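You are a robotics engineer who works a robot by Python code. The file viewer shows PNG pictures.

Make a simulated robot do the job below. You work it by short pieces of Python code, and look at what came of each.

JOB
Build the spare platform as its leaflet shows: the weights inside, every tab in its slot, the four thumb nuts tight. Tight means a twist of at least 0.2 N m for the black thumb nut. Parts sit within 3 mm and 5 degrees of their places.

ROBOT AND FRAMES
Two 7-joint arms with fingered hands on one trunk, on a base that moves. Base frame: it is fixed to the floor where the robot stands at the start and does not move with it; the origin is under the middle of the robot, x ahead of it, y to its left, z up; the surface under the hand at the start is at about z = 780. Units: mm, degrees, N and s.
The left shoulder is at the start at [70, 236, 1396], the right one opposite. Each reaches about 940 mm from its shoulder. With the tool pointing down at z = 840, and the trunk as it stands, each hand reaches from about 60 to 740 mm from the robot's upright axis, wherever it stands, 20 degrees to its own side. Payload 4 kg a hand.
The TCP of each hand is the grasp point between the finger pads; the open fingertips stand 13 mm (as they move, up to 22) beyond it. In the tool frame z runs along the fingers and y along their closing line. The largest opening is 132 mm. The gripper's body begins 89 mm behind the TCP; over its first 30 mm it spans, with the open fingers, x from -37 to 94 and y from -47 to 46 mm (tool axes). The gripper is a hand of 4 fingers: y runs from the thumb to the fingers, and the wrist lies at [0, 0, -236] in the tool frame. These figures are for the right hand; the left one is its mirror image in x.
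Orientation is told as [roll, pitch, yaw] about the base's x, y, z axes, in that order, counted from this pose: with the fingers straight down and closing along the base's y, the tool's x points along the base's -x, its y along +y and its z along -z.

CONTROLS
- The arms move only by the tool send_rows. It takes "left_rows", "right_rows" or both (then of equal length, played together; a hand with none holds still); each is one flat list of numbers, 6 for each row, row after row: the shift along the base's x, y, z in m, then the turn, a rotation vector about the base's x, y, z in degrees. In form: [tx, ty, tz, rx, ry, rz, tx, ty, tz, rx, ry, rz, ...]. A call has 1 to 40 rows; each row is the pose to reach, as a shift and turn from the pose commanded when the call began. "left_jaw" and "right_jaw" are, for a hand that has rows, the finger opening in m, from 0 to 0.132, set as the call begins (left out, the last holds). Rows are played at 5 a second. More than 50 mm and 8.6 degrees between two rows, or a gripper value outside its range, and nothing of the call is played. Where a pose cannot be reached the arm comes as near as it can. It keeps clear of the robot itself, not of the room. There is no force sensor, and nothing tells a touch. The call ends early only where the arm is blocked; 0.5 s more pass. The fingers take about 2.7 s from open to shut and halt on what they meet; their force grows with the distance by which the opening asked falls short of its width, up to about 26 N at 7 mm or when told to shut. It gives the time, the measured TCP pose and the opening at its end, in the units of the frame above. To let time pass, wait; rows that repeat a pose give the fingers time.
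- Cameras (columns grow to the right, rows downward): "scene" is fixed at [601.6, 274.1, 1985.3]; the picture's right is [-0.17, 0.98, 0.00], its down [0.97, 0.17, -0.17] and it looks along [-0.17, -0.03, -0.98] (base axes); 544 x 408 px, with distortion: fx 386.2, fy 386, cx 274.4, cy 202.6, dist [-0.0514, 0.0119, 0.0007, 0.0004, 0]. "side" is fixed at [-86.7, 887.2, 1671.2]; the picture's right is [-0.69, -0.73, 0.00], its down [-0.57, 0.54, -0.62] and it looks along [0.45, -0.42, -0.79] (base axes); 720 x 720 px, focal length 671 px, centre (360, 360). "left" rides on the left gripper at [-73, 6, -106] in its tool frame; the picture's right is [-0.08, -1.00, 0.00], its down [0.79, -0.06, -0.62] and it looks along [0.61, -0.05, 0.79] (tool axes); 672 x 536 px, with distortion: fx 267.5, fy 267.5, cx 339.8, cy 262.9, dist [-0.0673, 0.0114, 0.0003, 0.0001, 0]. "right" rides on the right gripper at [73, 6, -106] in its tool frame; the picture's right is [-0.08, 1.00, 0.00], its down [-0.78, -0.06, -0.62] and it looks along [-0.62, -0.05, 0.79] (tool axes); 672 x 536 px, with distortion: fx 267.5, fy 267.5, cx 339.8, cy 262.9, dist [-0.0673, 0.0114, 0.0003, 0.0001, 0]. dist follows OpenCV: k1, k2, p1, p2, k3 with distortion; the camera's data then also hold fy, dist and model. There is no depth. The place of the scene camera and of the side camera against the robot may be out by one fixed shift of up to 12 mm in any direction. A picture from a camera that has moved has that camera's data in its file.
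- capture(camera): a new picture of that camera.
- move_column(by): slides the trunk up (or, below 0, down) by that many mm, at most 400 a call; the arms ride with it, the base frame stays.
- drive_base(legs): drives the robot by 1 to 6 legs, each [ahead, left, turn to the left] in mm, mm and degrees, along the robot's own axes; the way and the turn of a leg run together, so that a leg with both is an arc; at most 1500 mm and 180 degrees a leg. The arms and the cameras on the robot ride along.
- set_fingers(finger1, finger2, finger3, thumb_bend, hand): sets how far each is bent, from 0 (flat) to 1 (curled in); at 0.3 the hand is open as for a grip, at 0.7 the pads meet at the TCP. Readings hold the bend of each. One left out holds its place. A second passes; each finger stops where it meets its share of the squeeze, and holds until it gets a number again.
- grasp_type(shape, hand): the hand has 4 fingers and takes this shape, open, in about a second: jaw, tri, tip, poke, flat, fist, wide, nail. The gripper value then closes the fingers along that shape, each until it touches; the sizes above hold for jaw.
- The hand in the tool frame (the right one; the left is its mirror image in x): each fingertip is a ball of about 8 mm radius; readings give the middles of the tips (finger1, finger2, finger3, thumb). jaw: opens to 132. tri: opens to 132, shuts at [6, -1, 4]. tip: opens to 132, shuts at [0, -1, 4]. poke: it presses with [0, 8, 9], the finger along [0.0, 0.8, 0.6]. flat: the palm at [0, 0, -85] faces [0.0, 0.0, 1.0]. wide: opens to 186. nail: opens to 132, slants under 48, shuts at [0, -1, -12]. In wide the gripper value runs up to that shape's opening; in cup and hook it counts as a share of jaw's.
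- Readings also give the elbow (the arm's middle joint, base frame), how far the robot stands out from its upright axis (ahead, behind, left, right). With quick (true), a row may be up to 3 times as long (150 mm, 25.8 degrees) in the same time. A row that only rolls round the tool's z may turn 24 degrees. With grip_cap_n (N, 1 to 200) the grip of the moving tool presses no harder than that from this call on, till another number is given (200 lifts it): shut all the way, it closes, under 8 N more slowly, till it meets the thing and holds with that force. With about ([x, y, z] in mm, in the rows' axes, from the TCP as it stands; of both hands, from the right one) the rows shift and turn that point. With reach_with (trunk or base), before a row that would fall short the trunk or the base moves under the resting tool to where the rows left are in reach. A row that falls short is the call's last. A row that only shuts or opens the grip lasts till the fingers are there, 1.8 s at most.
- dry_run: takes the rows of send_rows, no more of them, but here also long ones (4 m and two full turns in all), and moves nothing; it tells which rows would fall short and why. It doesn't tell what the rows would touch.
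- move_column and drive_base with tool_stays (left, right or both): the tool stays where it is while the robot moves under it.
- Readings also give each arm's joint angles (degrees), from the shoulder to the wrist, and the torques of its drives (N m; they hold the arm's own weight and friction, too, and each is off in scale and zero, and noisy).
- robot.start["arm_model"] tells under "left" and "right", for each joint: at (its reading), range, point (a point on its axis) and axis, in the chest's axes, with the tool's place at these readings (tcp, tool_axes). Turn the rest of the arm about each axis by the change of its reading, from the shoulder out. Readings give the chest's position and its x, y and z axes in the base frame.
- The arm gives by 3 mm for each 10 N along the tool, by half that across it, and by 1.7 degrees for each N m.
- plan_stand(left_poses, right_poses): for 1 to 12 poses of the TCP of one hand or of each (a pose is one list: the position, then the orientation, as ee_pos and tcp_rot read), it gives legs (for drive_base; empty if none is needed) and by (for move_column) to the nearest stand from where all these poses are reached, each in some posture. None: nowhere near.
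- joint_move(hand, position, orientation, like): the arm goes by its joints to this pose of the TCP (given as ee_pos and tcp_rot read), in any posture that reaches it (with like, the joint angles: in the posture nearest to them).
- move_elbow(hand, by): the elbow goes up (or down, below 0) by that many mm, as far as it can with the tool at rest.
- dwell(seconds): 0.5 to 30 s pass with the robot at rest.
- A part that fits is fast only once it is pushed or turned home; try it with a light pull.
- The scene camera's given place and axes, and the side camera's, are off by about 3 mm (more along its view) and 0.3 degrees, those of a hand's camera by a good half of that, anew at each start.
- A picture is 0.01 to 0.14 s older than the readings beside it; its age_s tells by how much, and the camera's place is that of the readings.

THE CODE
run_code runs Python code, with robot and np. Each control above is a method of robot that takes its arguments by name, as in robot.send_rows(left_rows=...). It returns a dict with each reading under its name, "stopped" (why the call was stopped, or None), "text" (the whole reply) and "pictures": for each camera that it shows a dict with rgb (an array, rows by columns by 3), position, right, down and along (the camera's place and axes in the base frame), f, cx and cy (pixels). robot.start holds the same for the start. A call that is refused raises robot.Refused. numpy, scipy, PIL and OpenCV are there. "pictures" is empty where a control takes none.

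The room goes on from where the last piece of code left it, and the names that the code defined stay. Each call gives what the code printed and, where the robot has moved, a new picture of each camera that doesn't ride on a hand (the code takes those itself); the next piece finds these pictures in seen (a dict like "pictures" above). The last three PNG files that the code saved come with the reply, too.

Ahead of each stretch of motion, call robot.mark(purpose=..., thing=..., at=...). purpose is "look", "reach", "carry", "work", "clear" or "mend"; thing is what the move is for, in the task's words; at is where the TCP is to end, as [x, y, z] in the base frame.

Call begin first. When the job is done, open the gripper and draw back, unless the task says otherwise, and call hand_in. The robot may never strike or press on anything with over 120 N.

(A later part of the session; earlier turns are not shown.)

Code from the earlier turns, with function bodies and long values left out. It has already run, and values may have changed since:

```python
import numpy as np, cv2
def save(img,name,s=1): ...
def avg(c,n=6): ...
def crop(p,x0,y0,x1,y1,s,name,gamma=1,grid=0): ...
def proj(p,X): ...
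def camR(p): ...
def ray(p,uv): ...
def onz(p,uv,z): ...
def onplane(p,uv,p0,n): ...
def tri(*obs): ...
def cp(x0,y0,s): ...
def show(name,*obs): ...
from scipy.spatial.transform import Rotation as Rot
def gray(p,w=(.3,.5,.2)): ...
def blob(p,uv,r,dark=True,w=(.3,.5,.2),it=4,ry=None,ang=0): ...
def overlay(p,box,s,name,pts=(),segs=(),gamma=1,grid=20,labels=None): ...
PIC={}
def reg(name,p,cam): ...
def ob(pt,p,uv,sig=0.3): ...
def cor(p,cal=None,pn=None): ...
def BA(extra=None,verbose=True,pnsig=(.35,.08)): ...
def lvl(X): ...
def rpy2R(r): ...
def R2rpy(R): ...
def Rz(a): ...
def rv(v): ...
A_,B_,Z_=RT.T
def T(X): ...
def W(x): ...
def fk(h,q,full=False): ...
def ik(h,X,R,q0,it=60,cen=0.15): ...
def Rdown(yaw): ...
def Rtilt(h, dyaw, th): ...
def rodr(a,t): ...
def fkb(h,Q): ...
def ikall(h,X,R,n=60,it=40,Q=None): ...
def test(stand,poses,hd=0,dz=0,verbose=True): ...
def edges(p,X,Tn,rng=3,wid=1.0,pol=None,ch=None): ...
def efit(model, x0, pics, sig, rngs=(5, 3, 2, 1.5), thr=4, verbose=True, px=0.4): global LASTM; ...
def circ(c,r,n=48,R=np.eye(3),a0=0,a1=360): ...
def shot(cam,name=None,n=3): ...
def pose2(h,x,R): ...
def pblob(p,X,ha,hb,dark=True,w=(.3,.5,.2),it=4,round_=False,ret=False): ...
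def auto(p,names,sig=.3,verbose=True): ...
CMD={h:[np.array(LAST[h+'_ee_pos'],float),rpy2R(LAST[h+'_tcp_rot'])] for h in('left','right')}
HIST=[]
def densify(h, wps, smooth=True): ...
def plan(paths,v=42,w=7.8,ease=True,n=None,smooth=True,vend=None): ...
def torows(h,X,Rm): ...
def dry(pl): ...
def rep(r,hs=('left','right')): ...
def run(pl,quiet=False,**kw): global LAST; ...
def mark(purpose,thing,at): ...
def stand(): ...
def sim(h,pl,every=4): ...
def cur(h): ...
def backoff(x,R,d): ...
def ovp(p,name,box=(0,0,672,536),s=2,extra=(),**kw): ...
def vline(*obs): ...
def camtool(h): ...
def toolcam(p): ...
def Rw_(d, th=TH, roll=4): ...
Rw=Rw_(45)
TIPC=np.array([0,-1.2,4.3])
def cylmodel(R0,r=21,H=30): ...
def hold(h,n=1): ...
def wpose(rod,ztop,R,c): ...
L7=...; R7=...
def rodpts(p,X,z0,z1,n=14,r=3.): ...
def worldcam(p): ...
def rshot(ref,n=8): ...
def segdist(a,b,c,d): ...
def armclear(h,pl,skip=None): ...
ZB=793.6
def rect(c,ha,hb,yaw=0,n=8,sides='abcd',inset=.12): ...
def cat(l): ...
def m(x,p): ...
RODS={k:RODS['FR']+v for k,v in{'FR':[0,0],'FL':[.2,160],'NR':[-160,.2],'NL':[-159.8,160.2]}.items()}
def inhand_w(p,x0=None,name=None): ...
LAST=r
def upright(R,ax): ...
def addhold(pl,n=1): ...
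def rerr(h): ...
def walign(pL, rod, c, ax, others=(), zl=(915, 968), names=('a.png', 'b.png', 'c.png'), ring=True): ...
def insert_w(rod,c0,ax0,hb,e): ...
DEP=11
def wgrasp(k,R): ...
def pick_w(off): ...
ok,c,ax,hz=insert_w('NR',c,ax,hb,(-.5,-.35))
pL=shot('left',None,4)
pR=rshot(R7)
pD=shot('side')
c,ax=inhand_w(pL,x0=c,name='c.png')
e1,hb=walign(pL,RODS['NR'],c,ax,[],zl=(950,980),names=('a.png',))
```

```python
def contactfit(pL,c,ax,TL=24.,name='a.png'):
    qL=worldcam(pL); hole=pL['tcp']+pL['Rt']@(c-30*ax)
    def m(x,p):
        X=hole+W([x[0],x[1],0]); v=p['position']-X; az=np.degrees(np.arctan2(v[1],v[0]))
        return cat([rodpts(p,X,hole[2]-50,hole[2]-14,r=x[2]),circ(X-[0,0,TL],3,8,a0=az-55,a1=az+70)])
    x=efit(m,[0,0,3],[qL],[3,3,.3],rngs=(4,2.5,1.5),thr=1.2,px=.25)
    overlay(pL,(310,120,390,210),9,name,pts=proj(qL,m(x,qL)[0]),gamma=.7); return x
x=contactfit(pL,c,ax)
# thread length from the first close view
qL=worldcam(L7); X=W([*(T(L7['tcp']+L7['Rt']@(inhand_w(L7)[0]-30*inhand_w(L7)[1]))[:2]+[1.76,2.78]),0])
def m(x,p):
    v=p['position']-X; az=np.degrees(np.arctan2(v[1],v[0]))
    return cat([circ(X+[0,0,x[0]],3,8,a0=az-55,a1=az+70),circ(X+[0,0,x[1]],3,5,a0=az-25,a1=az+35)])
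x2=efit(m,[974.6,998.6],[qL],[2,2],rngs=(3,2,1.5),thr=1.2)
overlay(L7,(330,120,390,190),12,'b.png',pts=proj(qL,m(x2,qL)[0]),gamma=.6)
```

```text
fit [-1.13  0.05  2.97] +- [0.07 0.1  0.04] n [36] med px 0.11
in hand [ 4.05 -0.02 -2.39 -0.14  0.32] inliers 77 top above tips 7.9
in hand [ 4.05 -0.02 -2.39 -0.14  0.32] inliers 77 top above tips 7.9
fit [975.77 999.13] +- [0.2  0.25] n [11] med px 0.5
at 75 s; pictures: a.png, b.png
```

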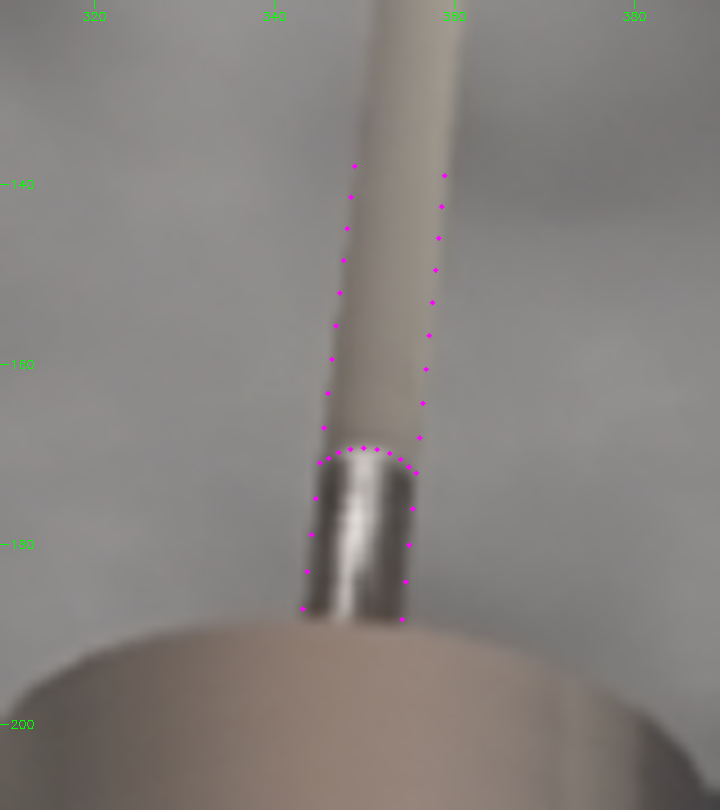

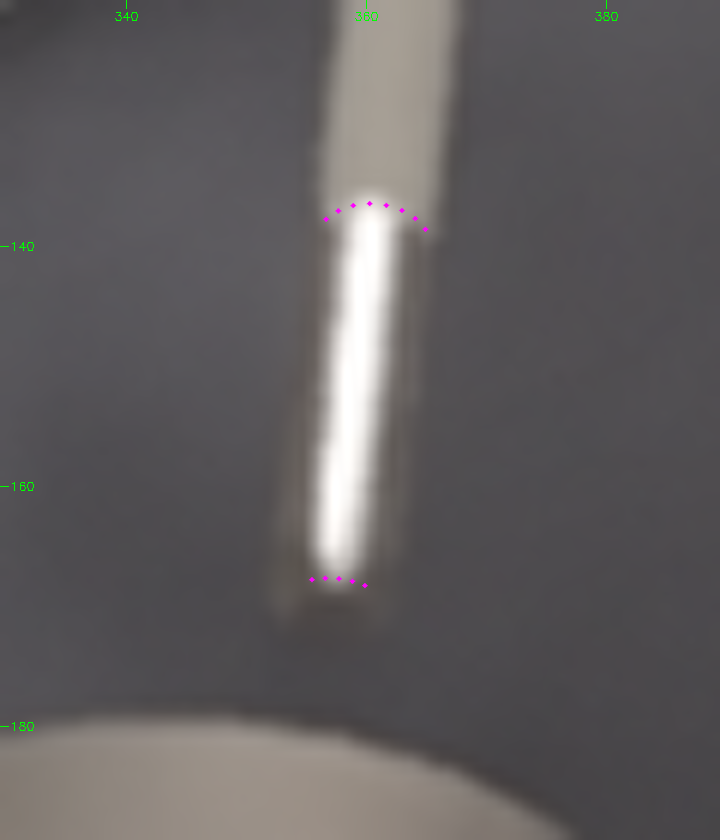

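```python
ZRING=975.2; ZTIP=998.9
def walign(pL,rod,c,ax,others=(),zl=(950,980),names=('a.png','b.png','c.png'),ring=True,d0=None):
    qL=worldcam(pL); qs=[cor(o[0]) for o in others]; hole=pL['tcp']+pL['Rt']@(c-30*ax); top=pL['tcp']+pL['Rt']@c
    cfg={id(q):(i,o) for i,(q,o) in enumerate(zip(qs,others))}
    def m(x,p):
        X=W([x[0],x[1],0]); d=W(x[2:5])
        if p is qL:
            l=[rodpts(p,X,*zl,r=x[5])]
            if ring:
                v=p['position']-X; az=np.degrees(np.arctan2(v[1],v[0])); l.append(circ(X+[0,0,ZRING],3,8,a0=az-55,a1=az+70))
            a,b=cat(l); return a-d,b
        i,o=cfg[id(p)]; arc,zr=o[1:3]
        v=p['position']-hole; az=np.degrees(np.arctan2(v[1],v[0]))
        l=[rodpts(p,X,*zr,r=x[6+2*i])]
        if arc: l.append(circ(hole+d,21+(x[6+2*i]-3)*.8,12,a0=az+arc[0],a1=az+arc[1]))
        if len(o)>3: l.append(circ(top+d,x[7+2*i],24))
        return cat(l)
    dd=np.r_[rod-T(hole)[:2],0]*.7 if d0 is None else d0
    x=efit(m,[*rod,*dd,3]+[3,3.3]*len(qs),[qL]+qs,[2,2,2.5,2.5,.7,.3]+[.4,.5]*len(qs),rngs=(5,3,2,1.5),thr=1.2,px=.25)
    hb=T(hole)+x[2:5]; e=x[:2]-hb[:2]
    for q,nm,hw in zip([qL]+qs,names,(40,35,30)):
        uv=proj(q,hole)[0].astype(int); overlay(q,(max(0,uv[0]-hw),max(0,uv[1]-hw*3//2),uv[0]+hw,uv[1]+hw*5//4),int(300/hw),nm,pts=proj(q,m(x,q)[0]),gamma=.6)
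    print('hole',hb,'rod',x[:2],'rod-hole',e); return e,hb
mark('mend','weight',cur('left')+[0,0,8])
Rn=upright(CMD['left'][1],ax); hb_=c-30*ax
tgt=cur('left')+T(CMD['left'][1]@hb_-Rn@hb_)
# unloaded, the hand springs back about 3 mm toward its commanded place
r=run(addhold(plan({'left':[(cur('left')+[0,0,6.5],None),(tgt+[.6,-1.5,9.5],Rn)]},n=4,ease=False)))
pL=shot('left',None,4); pR=rshot(R7)
c,ax=inhand_w(pL,x0=c); print(T(pL['Rt']@ax)*57.3)
e1,hb=walign(pL,RODS['NR'],c,ax,[],names=())
e,hb=walign(pL,RODS['NR'],c,ax,[(pR,(-20,80),(880,955),1)])
```

```text
left t 75.8 at [ 645.57   38.02 1025.2 ] err [-1.06 -0.45  0.98] [-0.29  0.01 -0.26] w 36.6
    q [81.3, 42.6, -100.0, 108.2, -39.7, -14.9, 6.0] tau [18.96, 0.77, 10.65, 2.34, 1.79, 0.03, -0.05] elb [ 471.  461. 1348.]
in hand [ 5.89 -0.38 -4.99 -3.84 -3.32] inliers 61 top above tips 11.0
[-3.31  3.84 57.08]
fit [645.38  37.69  -1.52   1.77  -0.     2.97] +- [1.63 1.59 1.65 1.63 0.67 0.05] n [36] med px 0.07
hole [ 647.38   36.63 1002.79] rod [645.38  37.69] rod-hole [-2.    1.05]
fit [646.66  36.81  -0.17   0.78  -0.09   2.97   2.59   2.9 ] +- [0.16 0.5  0.34 0.24 0.28 0.05 0.07 0.3 ] n [36, 51] med px 0.07
hole [ 648.73   35.65 1002.7 ] rod [646.66  36.81] rod-hole [-2.07  1.16]
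at 76 s; pictures: scene, side, a.png, b.png
```

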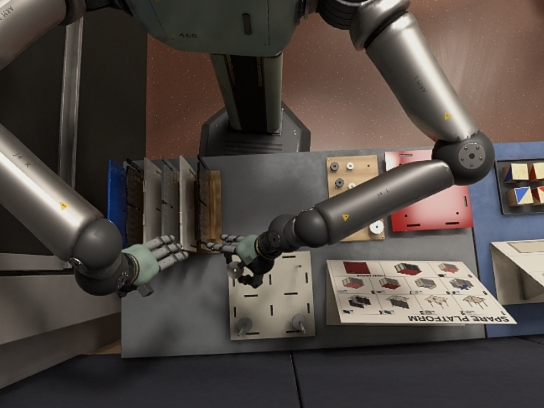

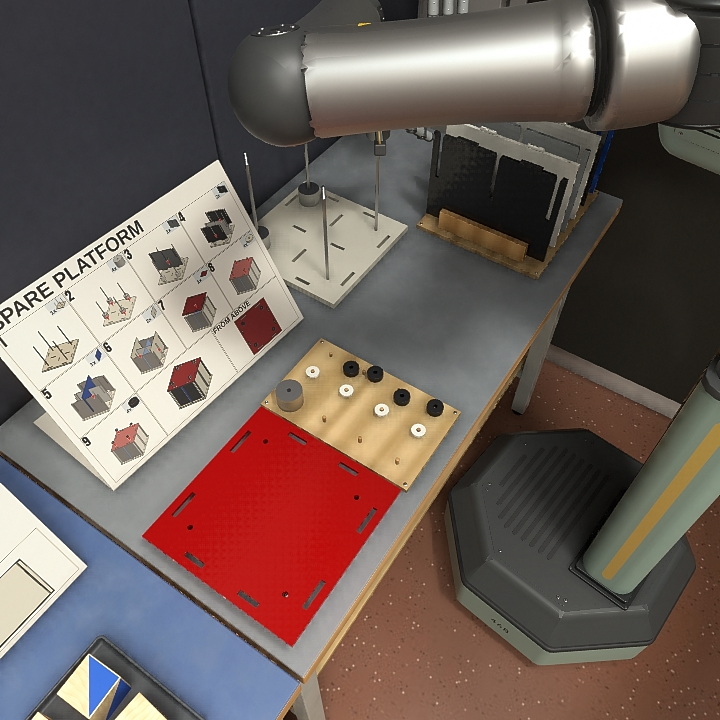

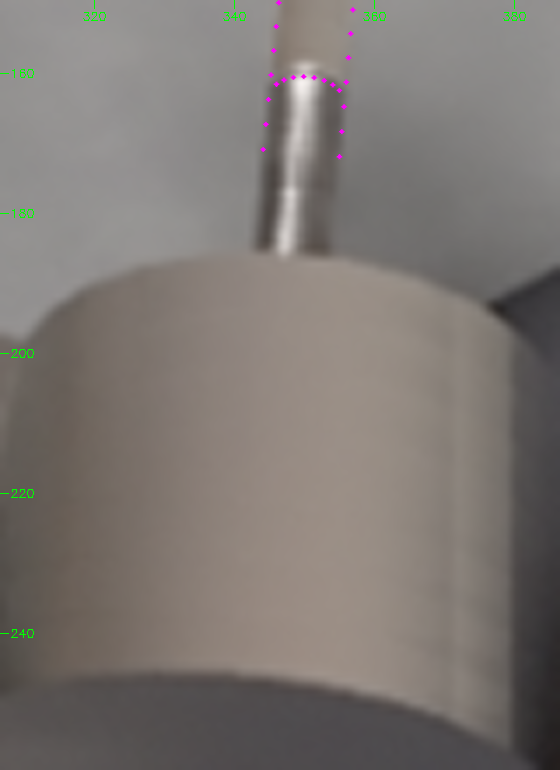

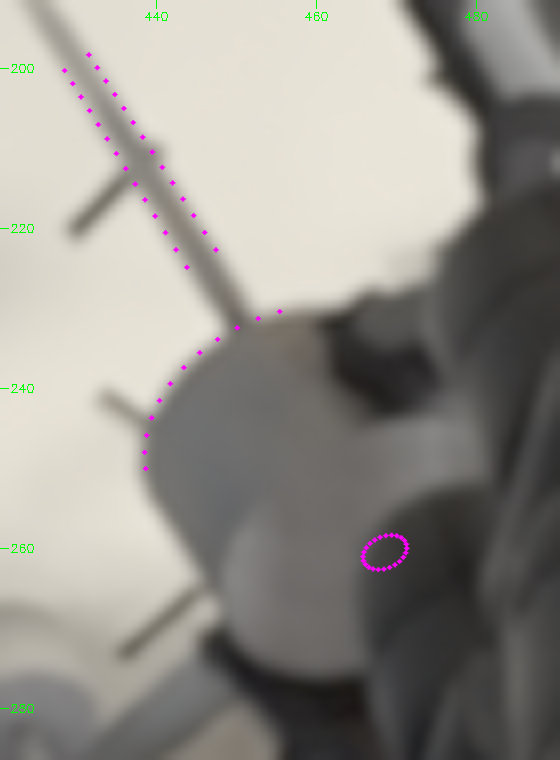

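```python
def realign(c,ax,e,dz,H=30,h='left',gain=1.):
    Rn=upright(CMD[h][1],rerr(h) if 0 else ax); k=c-H*ax
    Ra=LASTR[h]; v=Ra@ax; dR=Rot.from_rotvec(np.cross(v,Z_)).as_matrix(); Rn=dR@CMD[h][1]
    tgt=cur(h)+T(Ra@k-dR@Ra@k)+[gain*e[0],gain*e[1],dz]
    return tgt,Rn
LASTR={'left':pL['Rt']}
tgt,Rn=realign(c,ax,e,-1.5)
r=run(addhold(plan({'left':[(tgt,Rn)]},n=3,ease=False)))
pL=shot('left',None,4); pR=rshot(R7)
c,ax=inhand_w(pL,x0=c); print(T(pL['Rt']@ax)*57.3)
e1,hb=walign(pL,RODS['NR'],c,ax,[],names=())
e,hb=walign(pL,RODS['NR'],c,ax,[(pR,(-20,80),(880,955))])
```

```text
left t 76.8 at [ 644.05   36.31 1024.8 ] err [-1.81 -1.8   1.76] [-0.26 -0.09 -0.08] w 36.6
    q [83.4, 39.4, -99.8, 105.8, -46.0, -12.3, 9.8] tau [19.63, -0.1, 10.68, 1.41, 1.45, -0.03, 0.01] elb [ 481.  448. 1358.]
in hand [ 5.94 -0.42 -4.82 -0.14 -0.23] inliers 68 top above tips 10.9
[-0.23  0.14 57.3 ]
fit [646.16  37.28  -0.91   2.66  -0.11   2.97] +- [1.61 1.61 1.63 1.65 0.69 0.05] n [36] med px 0.1
hole [ 645.37   37.16 1001.85] rod [646.16  37.28] rod-hole [0.79 0.12]
fit [647.04  38.21   0.76   2.43  -1.3    2.94   2.59   3.3 ] +- [0.16 0.51 0.33 0.27 0.31 0.05 0.07 0.5 ] n [35, 40] med px 0.08
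hole [ 647.04   36.93 1000.65] rod [647.04  38.21] rod-hole [0.   1.27]
at 77 s; pictures: scene, side, a.png, b.png
```

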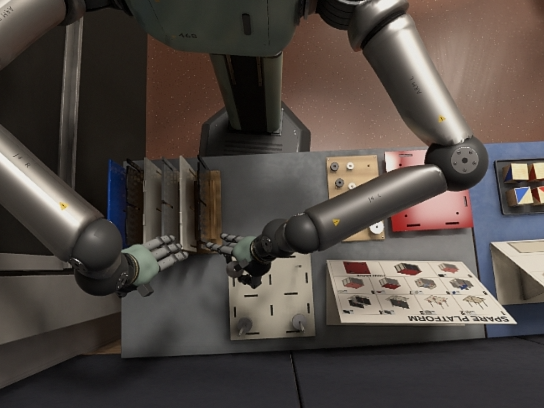

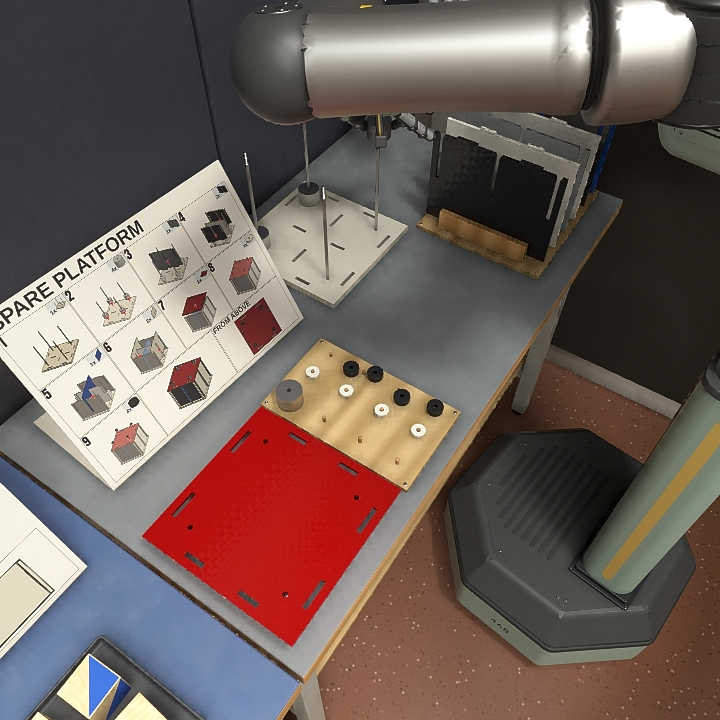

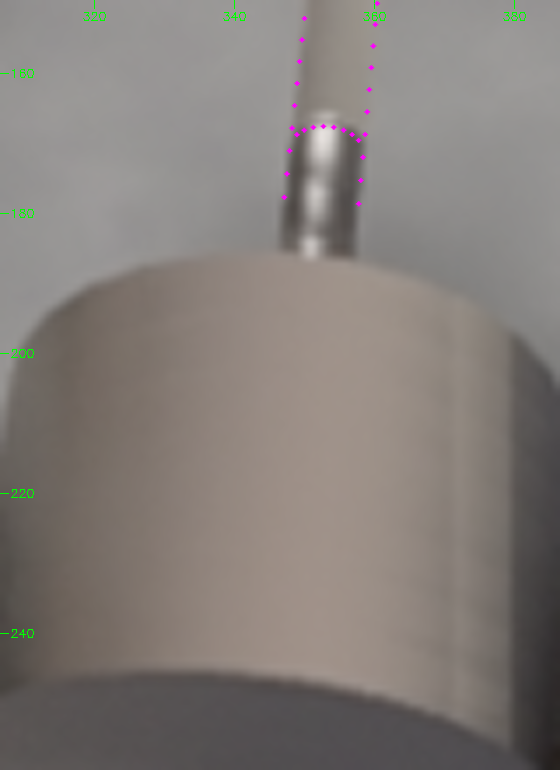

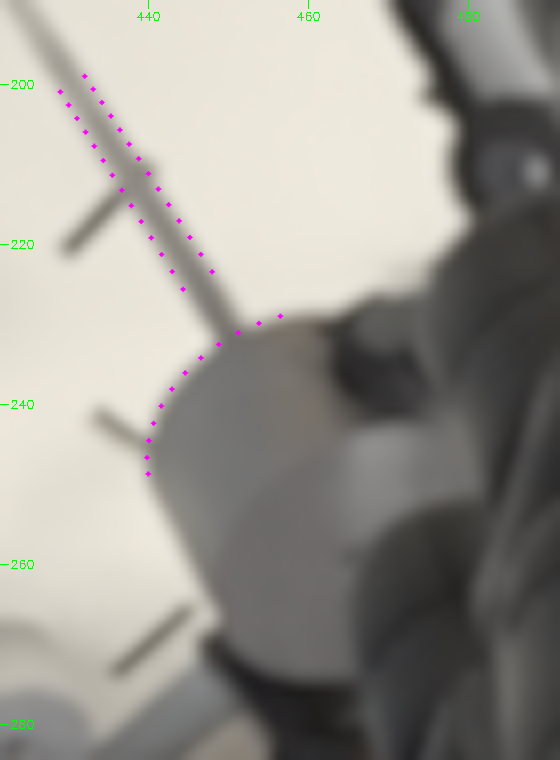

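```python
r=run(plan({'left':[(cur('left')+[-.05,1.1,-.5],None)]},n=2))
pL=shot('left',None,4); pR=rshot(R7)
c,ax=inhand_w(pL,x0=c)
e,hb=walign(pL,RODS['NR'],c,ax,[(pR,(-20,80),(880,955))],names=())
def insert_w(c0,hb,e,depth=5):
    p0=cur('left'); tau0=np.array(LAST['left_joint torques'])
    d=hb[2]-ZTIP+depth
    r=run(plan({'left':[(p0+[e[0],e[1],-1],None),(p0+[e[0],e[1],-d],None)]},n=5,ease=False))
    p=shot('left'); c,ax=inhand_w(p,x0=c0); hz=(p['tcp']+p['Rt']@(c-30*ax))[2]
    dt=np.array(r['left_joint torques'])-tau0
    print('slip',c-c0,'hole z',hz,'dtau',dt)
    return np.linalg.norm(c-c0)<.8 and hz<ZTIP-2.5 and abs(dt[0])<2 and abs(dt[4])<.5,c,ax,hb[2]-d
ok=False
if np.linalg.norm(e)<.55: ok,c,ax,hz=insert_w(c,hb,(0,0)); print(ok)
```

```text
left t 77.4 at [ 644.18   36.9  1022.4 ] err [-1.63 -2.32 -0.14] [-0.26 -0.09 -0.18] w 36.6
    q [83.2, 39.5, -99.9, 105.7, -45.9, -12.4, 9.7] tau [19.65, 0.91, 10.76, 1.87, 1.65, -0.14, -0.02] elb [ 483.  447. 1357.]
in hand [ 6.03 -0.44 -4.78 -0.13 -0.19] inliers 70 top above tips 10.9
fit [646.77  37.7    0.22   1.69   0.55   2.94   2.6    3.3 ] +- [0.14 0.43 0.27 0.24 0.26 0.05 0.07 0.5 ] n [35, 40] med px 0.07
hole [ 646.68   36.7  1000.12] rod [646.77  37.7 ] rod-hole [0.09 0.99]
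at 77 s; pictures: scene, side
```

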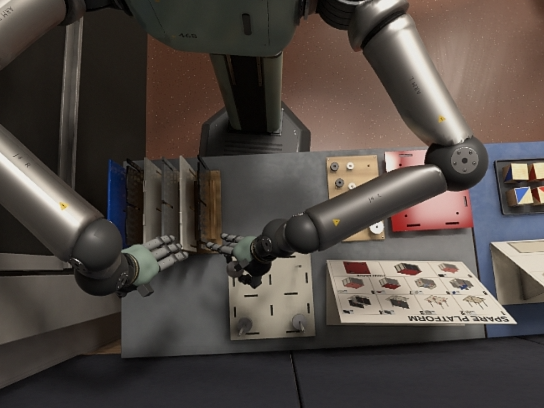

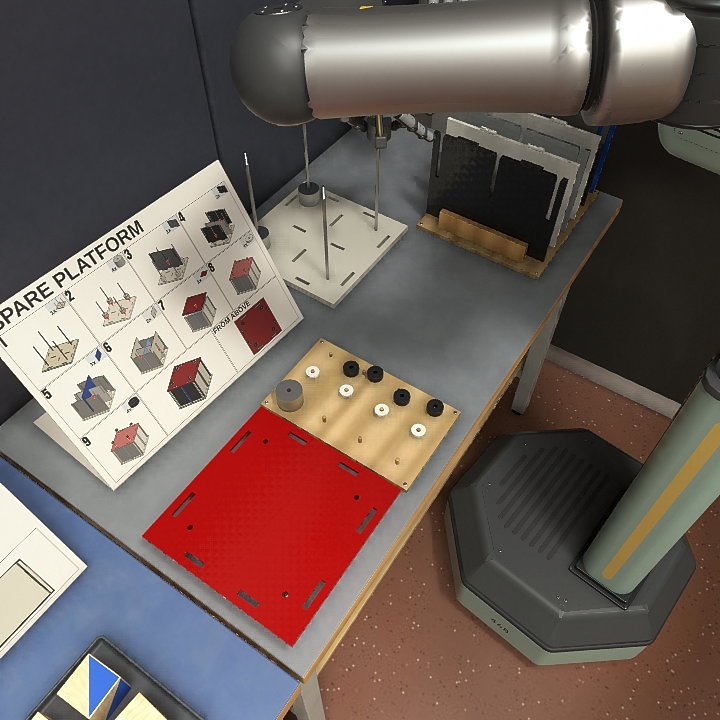

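```python
def nudge(rod,c,e,others,gain=1.,dz=0):
    r=run(plan({'left':[(cur('left')+[gain*e[0],gain*e[1],dz],None)]},n=2),quiet=True)
    pL=shot('left',None,4); pR=rshot(R7); c,ax=inhand_w(pL,x0=c)
    e,hb=walign(pL,RODS[rod],c,ax,[(pR,)+others],names=()); return c,ax,e,hb
c,ax,e,hb=nudge('NR',c,e,((-20,80),(880,955)))
ok=False
if np.linalg.norm(e)<.55: ok,c,ax,hz=insert_w(c,hb,(0,0)); print(ok)
```

```text
in hand [ 6.08 -0.51 -4.69 -0.12 -0.17] inliers 72 top above tips 10.9
fit [646.63  36.99   0.05   1.29   0.19   2.93   2.59   3.3 ] +- [0.14 0.43 0.27 0.24 0.25 0.05 0.07 0.5 ] n [35, 40] med px 0.07
hole [646.89  37.55 999.81] rod [646.63  36.99] rod-hole [-0.26 -0.56]
at 78 s; pictures: scene, side
```

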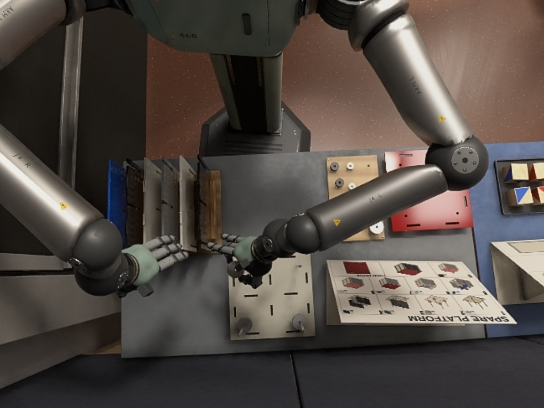

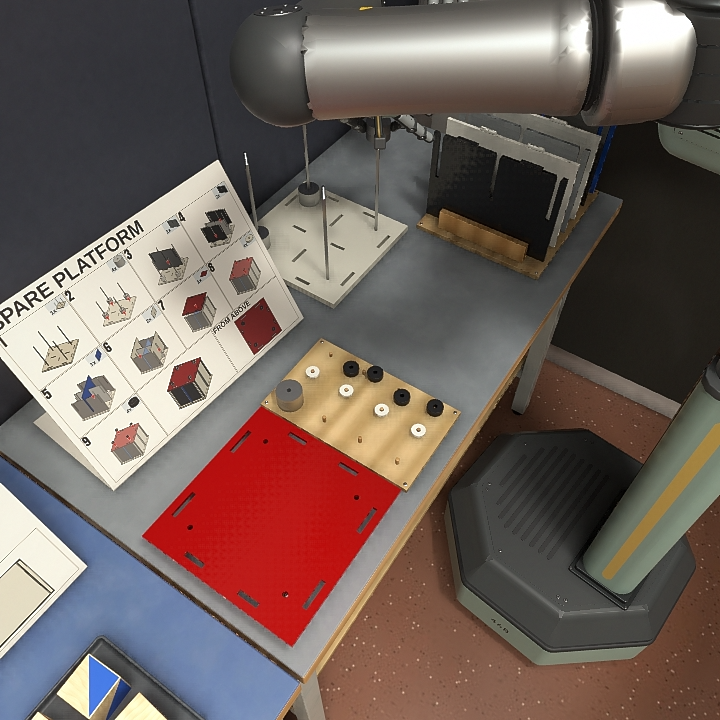

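```python
ok,c,ax,hz=insert_w(c,hb,(-.15,-.25)); print(ok)
if ok:
    pl=plan({'left':[(cur('left')+[0,0,-(hz-ZB+.3)],None)]},v=16); armclear('left',pl)
    r=run(pl); p=shot('left'); c,ax=inhand_w(p,x0=c); print(T(p['tcp']+p['Rt']@(c-30*ax))); crop(p,0,0,672,536,2,'a.png',.8); pSlot3=p
else:
    pL=shot('left',None,4); c,ax=inhand_w(pL,x0=c); contactfit(pL,c,ax,23.5)
```

```text
left t 79.1 at [ 643.88   39.63 1017.9 ] err [-1.87 -0.32  1.28] [-0.26 -0.09 -0.18] w 36.6
    q [82.6, 39.5, -100.1, 105.2, -45.2, -12.6, 8.9] tau [19.73, 0.9, 10.83, 1.79, 1.62, 0.05, -0.08] elb [ 481.  447. 1355.]
in hand [ 6.13 -0.53 -4.61 -0.08 -0.15] inliers 71 top above tips 10.8
slip [ 0.05 -0.02  0.09] hole z 994.9654030614918 dtau [-0.02  0.29  0.12  0.21  0.07  0.05 -0.04]
True
{'FR': (148, 'hand'), 'FL': (165, 'hand'), 'NR': (16, 'hand'), 'NL': (20, 'wrist')} elbow [ 464.  389. 1247.] q [  64.   29. -108.   78.  -24.   -9.   -9.]
left t 83.1 at [646.39  38.04 815.6 ] err [ 0.64 -1.92 -0.42] [-0.34 -0.14 -0.18] w 36.6
    q [63.8, 29.7, -108.8, 80.8, -22.8, -11.2, -8.7] tau [18.78, 1.66, 7.99, 2.42, 1.12, 0.15, -0.06] elb [ 472.  397. 1247.]
in hand [ 6.34 -0.34 -4.52  0.23  0.12] inliers 69 top above tips 10.9
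[648.62  35.96 792.72]
at 83 s; pictures: scene, side, a.png
```

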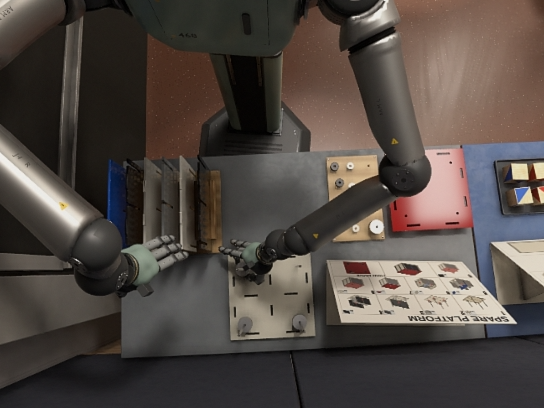

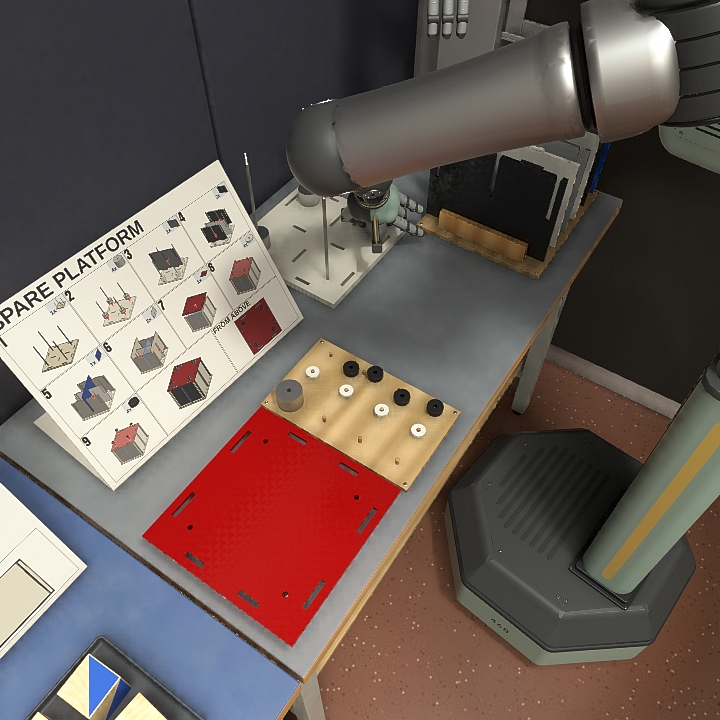

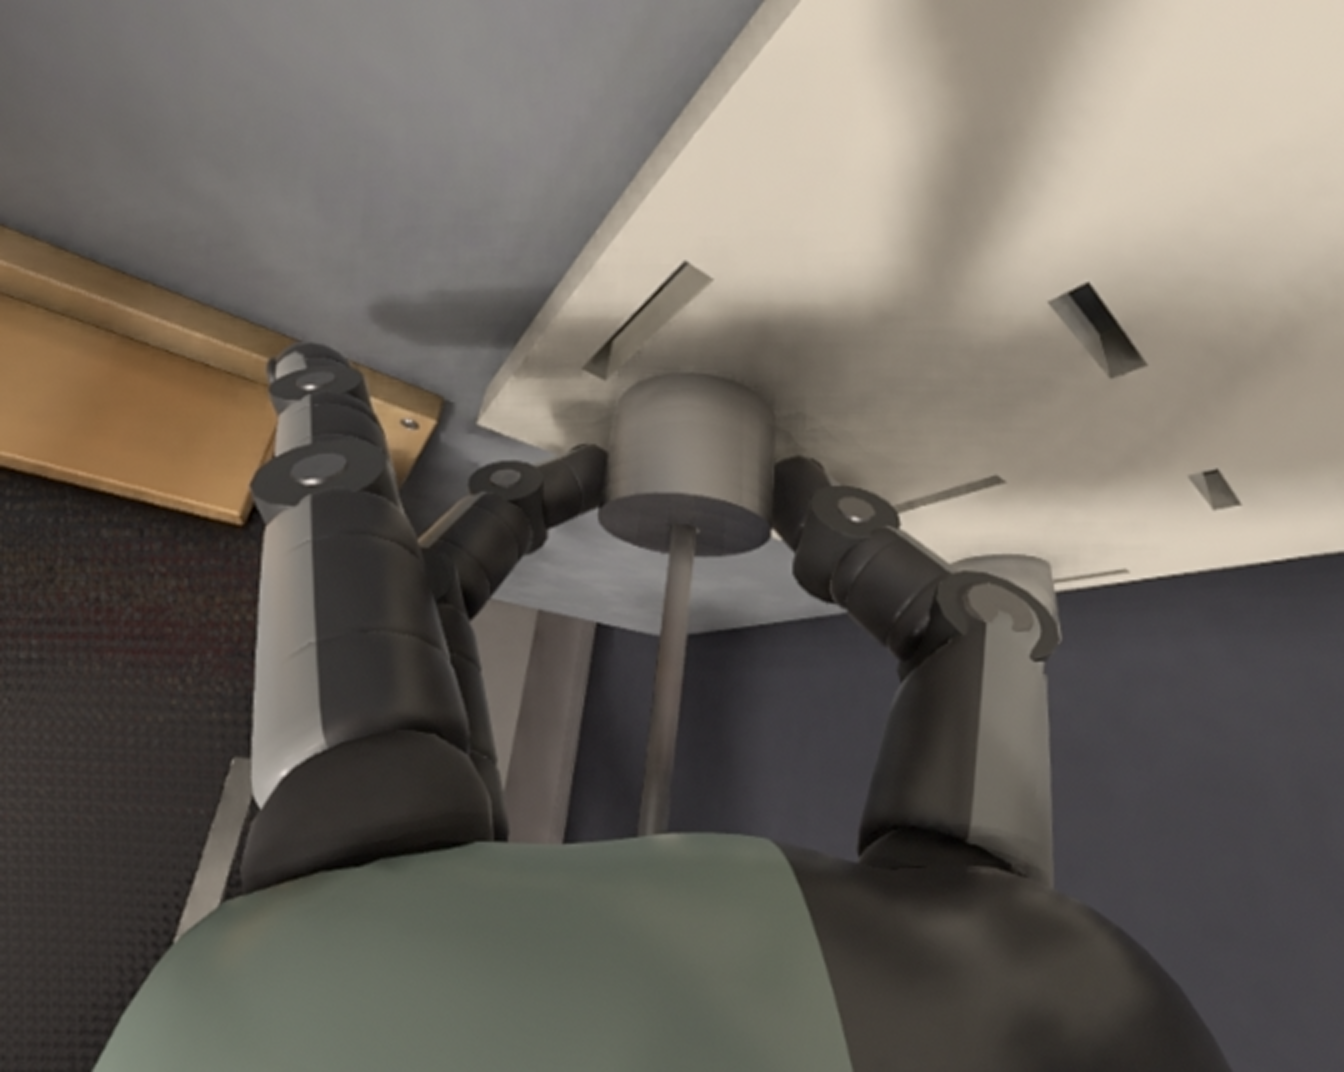

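```python
for h in('left','right'):
    pos,R=camtool(h); ps=[p for p in PIC.values() if p['cam']==h and 'tcp' in p]
    d=np.array([p['position']-p['Rt']@pos-p['tcp'] for p in ps]); print(h,len(ps),'cam-reading sd',d.std(0))
E=np.array([T(np.array(r['left_ee_pos'])-cm['left'][0]) for r,cm in HIST[1:]]); print('err mean',np.median(E,0),E.std(0))
mark('clear','weight',cur('left')+[0,0,240])
r=run(hold('left'),left_jaw=.060,quiet=True)
g=wgrasp('w4',Rw)+[1,.8,-.5]; p0=cur('left')
pl=addhold(plan({'left':[(p0+[-6,3,60],None),(p0+[-12,8,215],None),((615,150,1062),Rw_(-35)),((580,300,1020),Rw_(5)),((550,420,915),Rw_(38)),(g+[0,0,35],Rw),(g,Rw)]}))
armclear('left',pl); t=dry(pl); print(t[:30]); assert t.startswith('every')
mark('reach','weight',g)
r=run(pl)
pL=shot('left'); c,ax=inhand_w(pL,x0=TIPC+DEP*(pL['Rt'].T@Z_),name='a.png'); off=T(pL['Rt']@(c-TIPC))-[0,0,DEP]; print('off',off)
```

```text
left 33 cam-reading sd [0.96 0.86 0.79]
right 19 cam-reading sd [0.96 0.69 0.48]
err mean [-1.43 -1.15  0.36] [0.94 0.96 1.26]
{'FR': (150, 'hand'), 'FL': (166, 'hand'), 'NR': (18, 'hand'), 'NL': (26, 'wrist')} elbow [ 354.  559. 1295.] q [  60.   63. -116.  104.  -28.  -54.   79.]
every row is in reach
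left fin
left t 89.9 at [539.31 443.74 808.7 ] err [-1.32 -0.83 -1.8 ] [-0.03 -0.01 -0.32] w 59.9
    q [61.1, 63.8, -118.5, 105.9, -27.7, -55.5, 79.1] tau [10.54, 6.11, 5.39, 3.13, 0.25, -0.49, -0.03] elb [ 358.  563. 1293.]
in hand [ 7.29 -1.23 -6.28 -0.02  0.06] inliers 73 top above tips 12.8
off [-0.08  1.23  1.79]
at 90 s; pictures: scene, side, a.png
```

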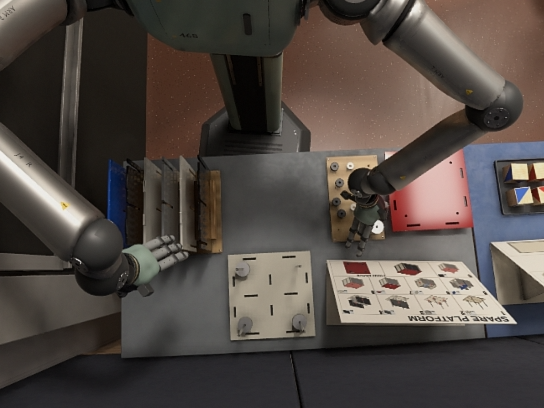

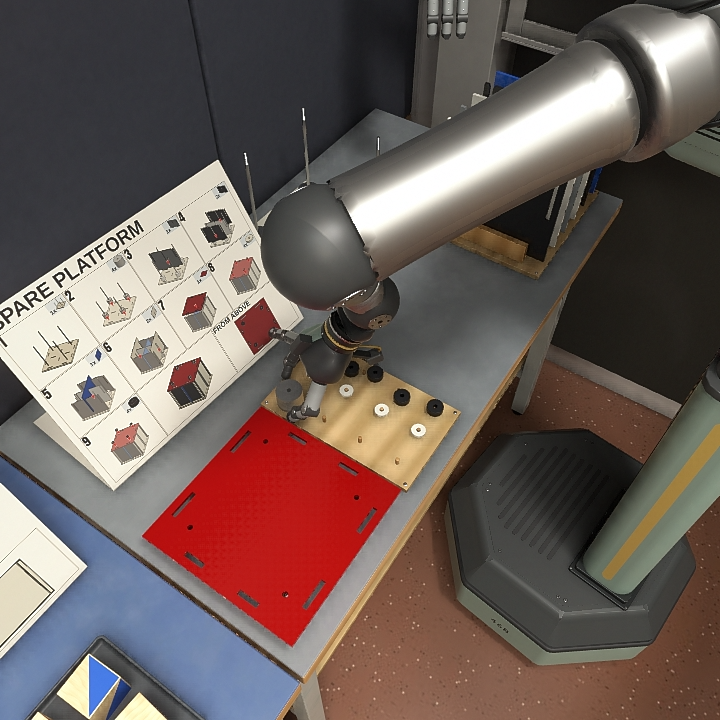

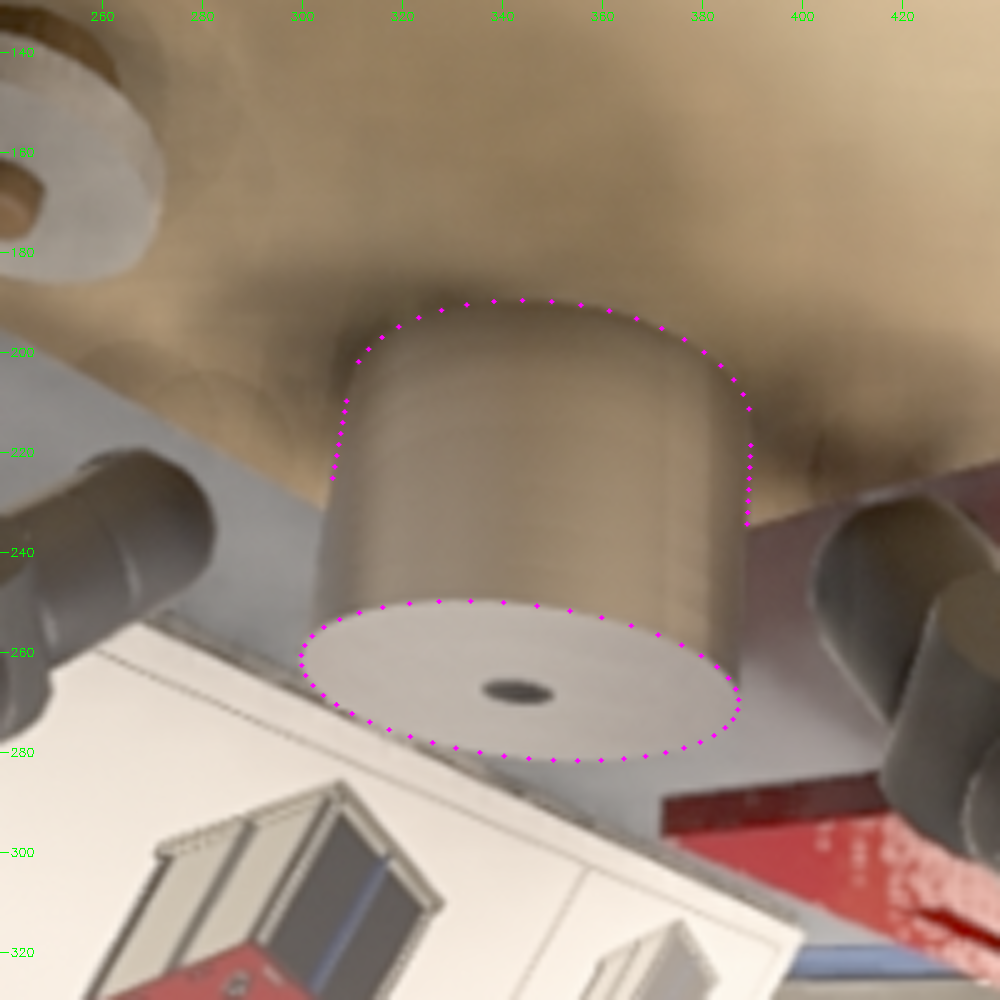

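```python
_shot=shot
BIAS={'left':np.array([-1.4,-1.1,.2]),'right':None}
def shot(cam,name=None,n=3,free=True):
    p=_shot(cam,name,n)
    if cam in('left','right'):
        p['tcp0'],p['Rt0']=p['tcp'],p['Rt']; pos,R=camtool(cam)
        Rc_=camR(p).T@R; p['Rt']=Rot.from_matrix([p['Rt0'],Rc_]).mean().as_matrix()
        l=[p['tcp0'],p['position']-p['Rt']@pos]
        if free and BIAS[cam] is not None:
            g_=CMD[cam][0]+W(BIAS[cam])
            if np.linalg.norm(g_-np.mean(l,0))<2.5: l.append(g_)
        p['tcp']=np.mean(l,0)
    return p
def camtool(h):
    ps=list({tuple(p['position']):p for p in PIC.values() if p['cam']==h and 'tcp' in p and not p.get('copied')}.values())
    ps=[p for p in ps if np.linalg.norm(np.abs((p['position']-p.get('tcp0',p['tcp']))@p.get('Rt0',p['Rt']))-[73,6,106])<6]
    pos=np.mean([(p['position']-p.get('tcp0',p['tcp']))@p.get('Rt0',p['Rt']) for p in ps],0); R=np.mean([camR(p)@p.get('Rt0',p['Rt']) for p in ps],0)
    u,s_,v=np.linalg.svd(R); return pos,u@v
print(camtool('left'),camtool('right'))
mark('carry','weight',[*RODS['NL'],819])
c,ax=pick_w(off)
for d in(45,20,0):
    Rp=upright(Rw_(d),ax); pre=wpose(RODS['NL'],ZTIP+30+8,Rp,c)+[1.8,.8,0]
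    pl=addhold(plan({'left':[(cur('left')+[0,-8,26],None),((575,360,960),Rw_((45+d)/2)),((620,260,1048),Rp),(pre,Rp)]},v=38))
    Rb,o=stand(); Q=np.array([LAST['left_joint angles']],float)
    for X,R in zip(*pl['left']): Q,err,mar,pts=ikall('left',Rb.T@(X-o),Rb.T@R,it=8,Q=Q)
    P=pts[0]@Rb.T+o; tip=W([*RODS['NL'],1000])
    print(d,np.round(Q[0]),[round(segdist(P[i],P[i+1],cor(pD)['position'],tip)) for i in(2,3,4)],dry(pl)[:60])
```

```text
(array([ -73.28,    5.79, -104.71]), array([[-0.08, -1.  , -0.  ],
       [ 0.78, -0.06, -0.62],
       [ 0.61, -0.05,  0.79]])) (array([  72.34,    6.56, -106.91]), array([[-0.08,  1.  ,  0.  ],
       [-0.78, -0.06, -0.62],
       [-0.61, -0.05,  0.79]]))
in hand [ 5.12 -0.22 -5.84 -0.09 -0.04] inliers 69 top above tips 11.4
left t 92.8 at [540.44 444.2  846.2 ] err [-0.13 -1.23  0.45] [-0.03 -0.01 -0.42] w 35.8
    q [63.3, 67.9, -114.8, 111.5, -35.6, -56.4, 81.8] tau [11.85, 6.08, 6.89, 3.48, 0.33, -0.85, 0.03] elb [ 345.  579. 1310.]
in hand [ 4.9  -0.08 -6.38  0.5  -1.13] inliers 77 top above tips 11.7
[ 4.9  -0.08 -6.38] [-1.13 -0.5  57.29]
45 [  98.   23. -118.  105.  -83.  -22.  137.] [208, 218, 221] every row is in reach
left fingertips at the last pose, as n
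20 [ 85.  39. -99. 113. -83. -38. 104.] [112, 114, 190] every row is in reach
left fingertips at the last pose, as n
0 [  85.   49. -101.  118.  -66.  -37.   71.] [79, 81, 161] every row is in reach
left fingertips at the last pose, as n
at 93 s; pictures: scene, side, a.png
```

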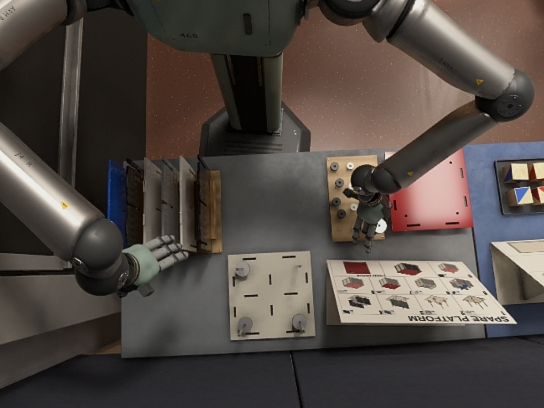

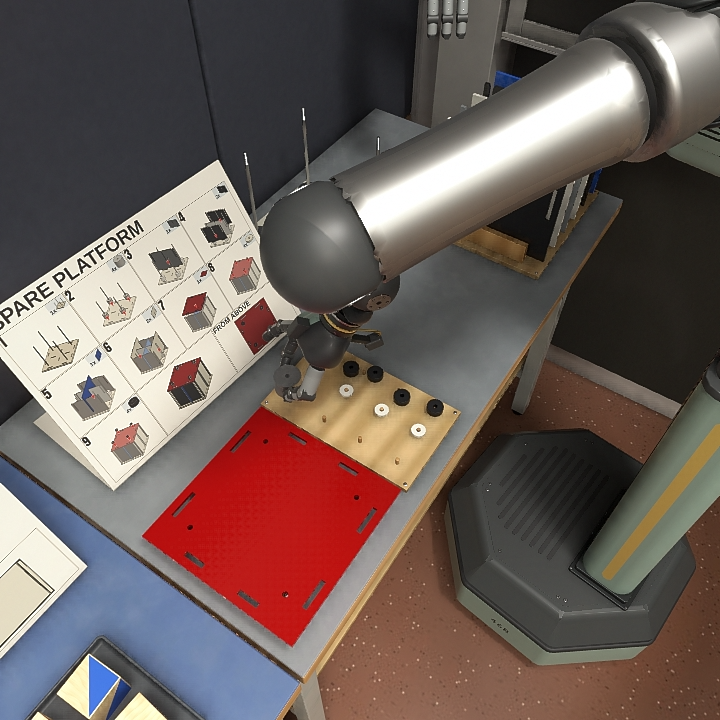

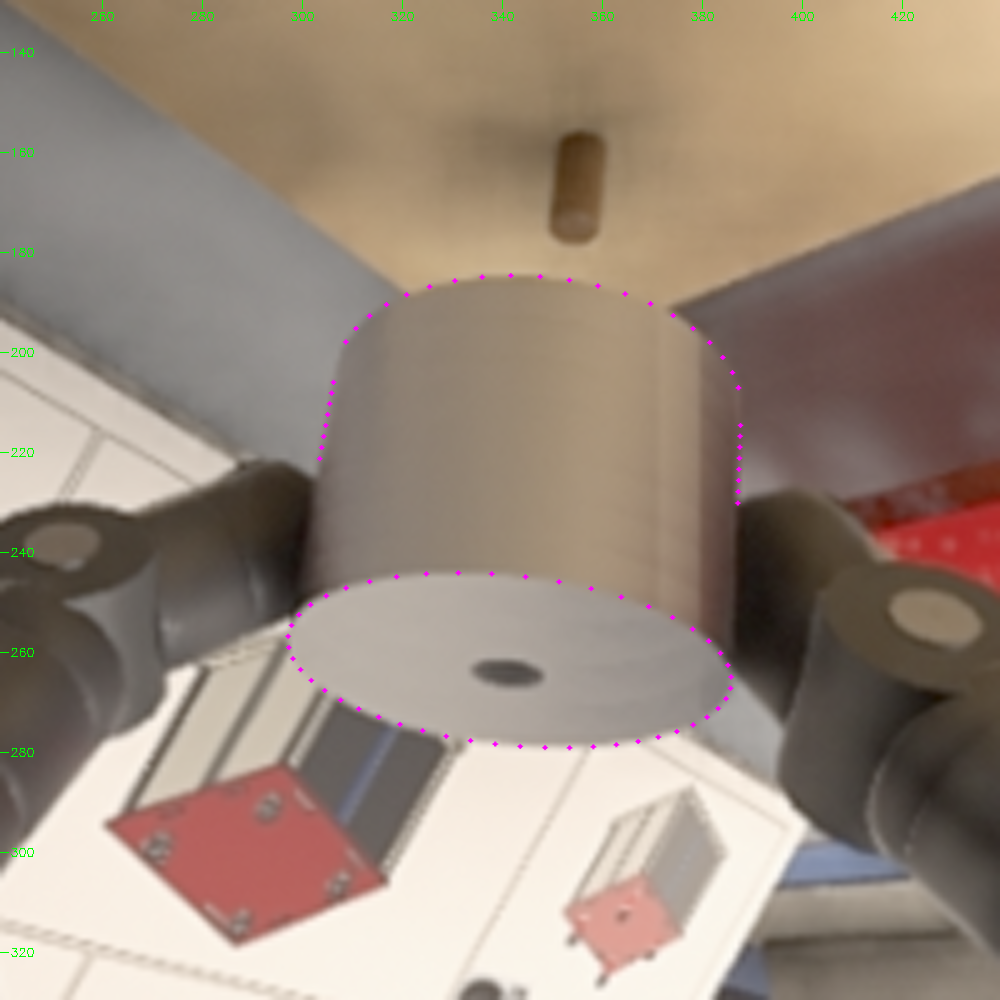

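```python
Rp=Rot.from_matrix([upright(Rw_(30),ax),Rw_(30)]).mean().as_matrix(); pre=wpose(RODS['NL'],ZTIP+30+8,Rp,c)+[1.8,.8,0]
pl=addhold(plan({'left':[(cur('left')+[0,-8,26],None),((575,360,960),Rw_(38)),((620,260,1048),Rp),(pre,Rp)]},v=38))
t=dry(pl); assert t.startswith('every'),t
r=run(pl)
pL=shot('left',None,4); pD=shot('side')
c,ax=inhand_w(pL,x0=c); print(T(pL['Rt']@ax)*57.3)
e1,hb=walign(pL,RODS['NL'],c,ax,[],names=())
e,hb=walign(pL,RODS['NL'],c,ax,[(pD,(-80,80),(900,965))])
```

```text
left t 95.6 at [ 647.16  196.71 1031.7 ] err [-0.08 -0.66  2.76] [-0.04 -0.24  0.03] w 35.3
    q [103.6, 25.4, -124.4, 114.3, -73.7, -27.6, 127.0] tau [19.95, 0.13, 7.81, -0.39, -0.56, -0.88, -0.07] elb [ 506.  371. 1456.]
in hand [ 4.24  0.12 -6.37  0.21 -1.83] inliers 68 top above tips 11.5
[-1.83 -0.21 57.27]
fit [645.56 197.74  -0.36  -0.04   0.05   3.  ] +- [1.64 1.58 1.67 1.59 0.68 0.05] n [35] med px 0.14
hole [ 647.19  197.24 1008.19] rod [645.56 197.74] rod-hole [-1.63  0.5 ]
fit [645.69 197.6   -0.25  -0.19   0.06   3.     2.92   3.3 ] +- [0.29 0.39 0.44 0.38 0.34 0.05 0.1  0.5 ] n [35, 40] med px 0.15
hole [ 647.3   197.09 1008.2 ] rod [645.69 197.6 ] rod-hole [-1.61  0.51]
at 96 s; pictures: scene, side, a.png, b.png
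```

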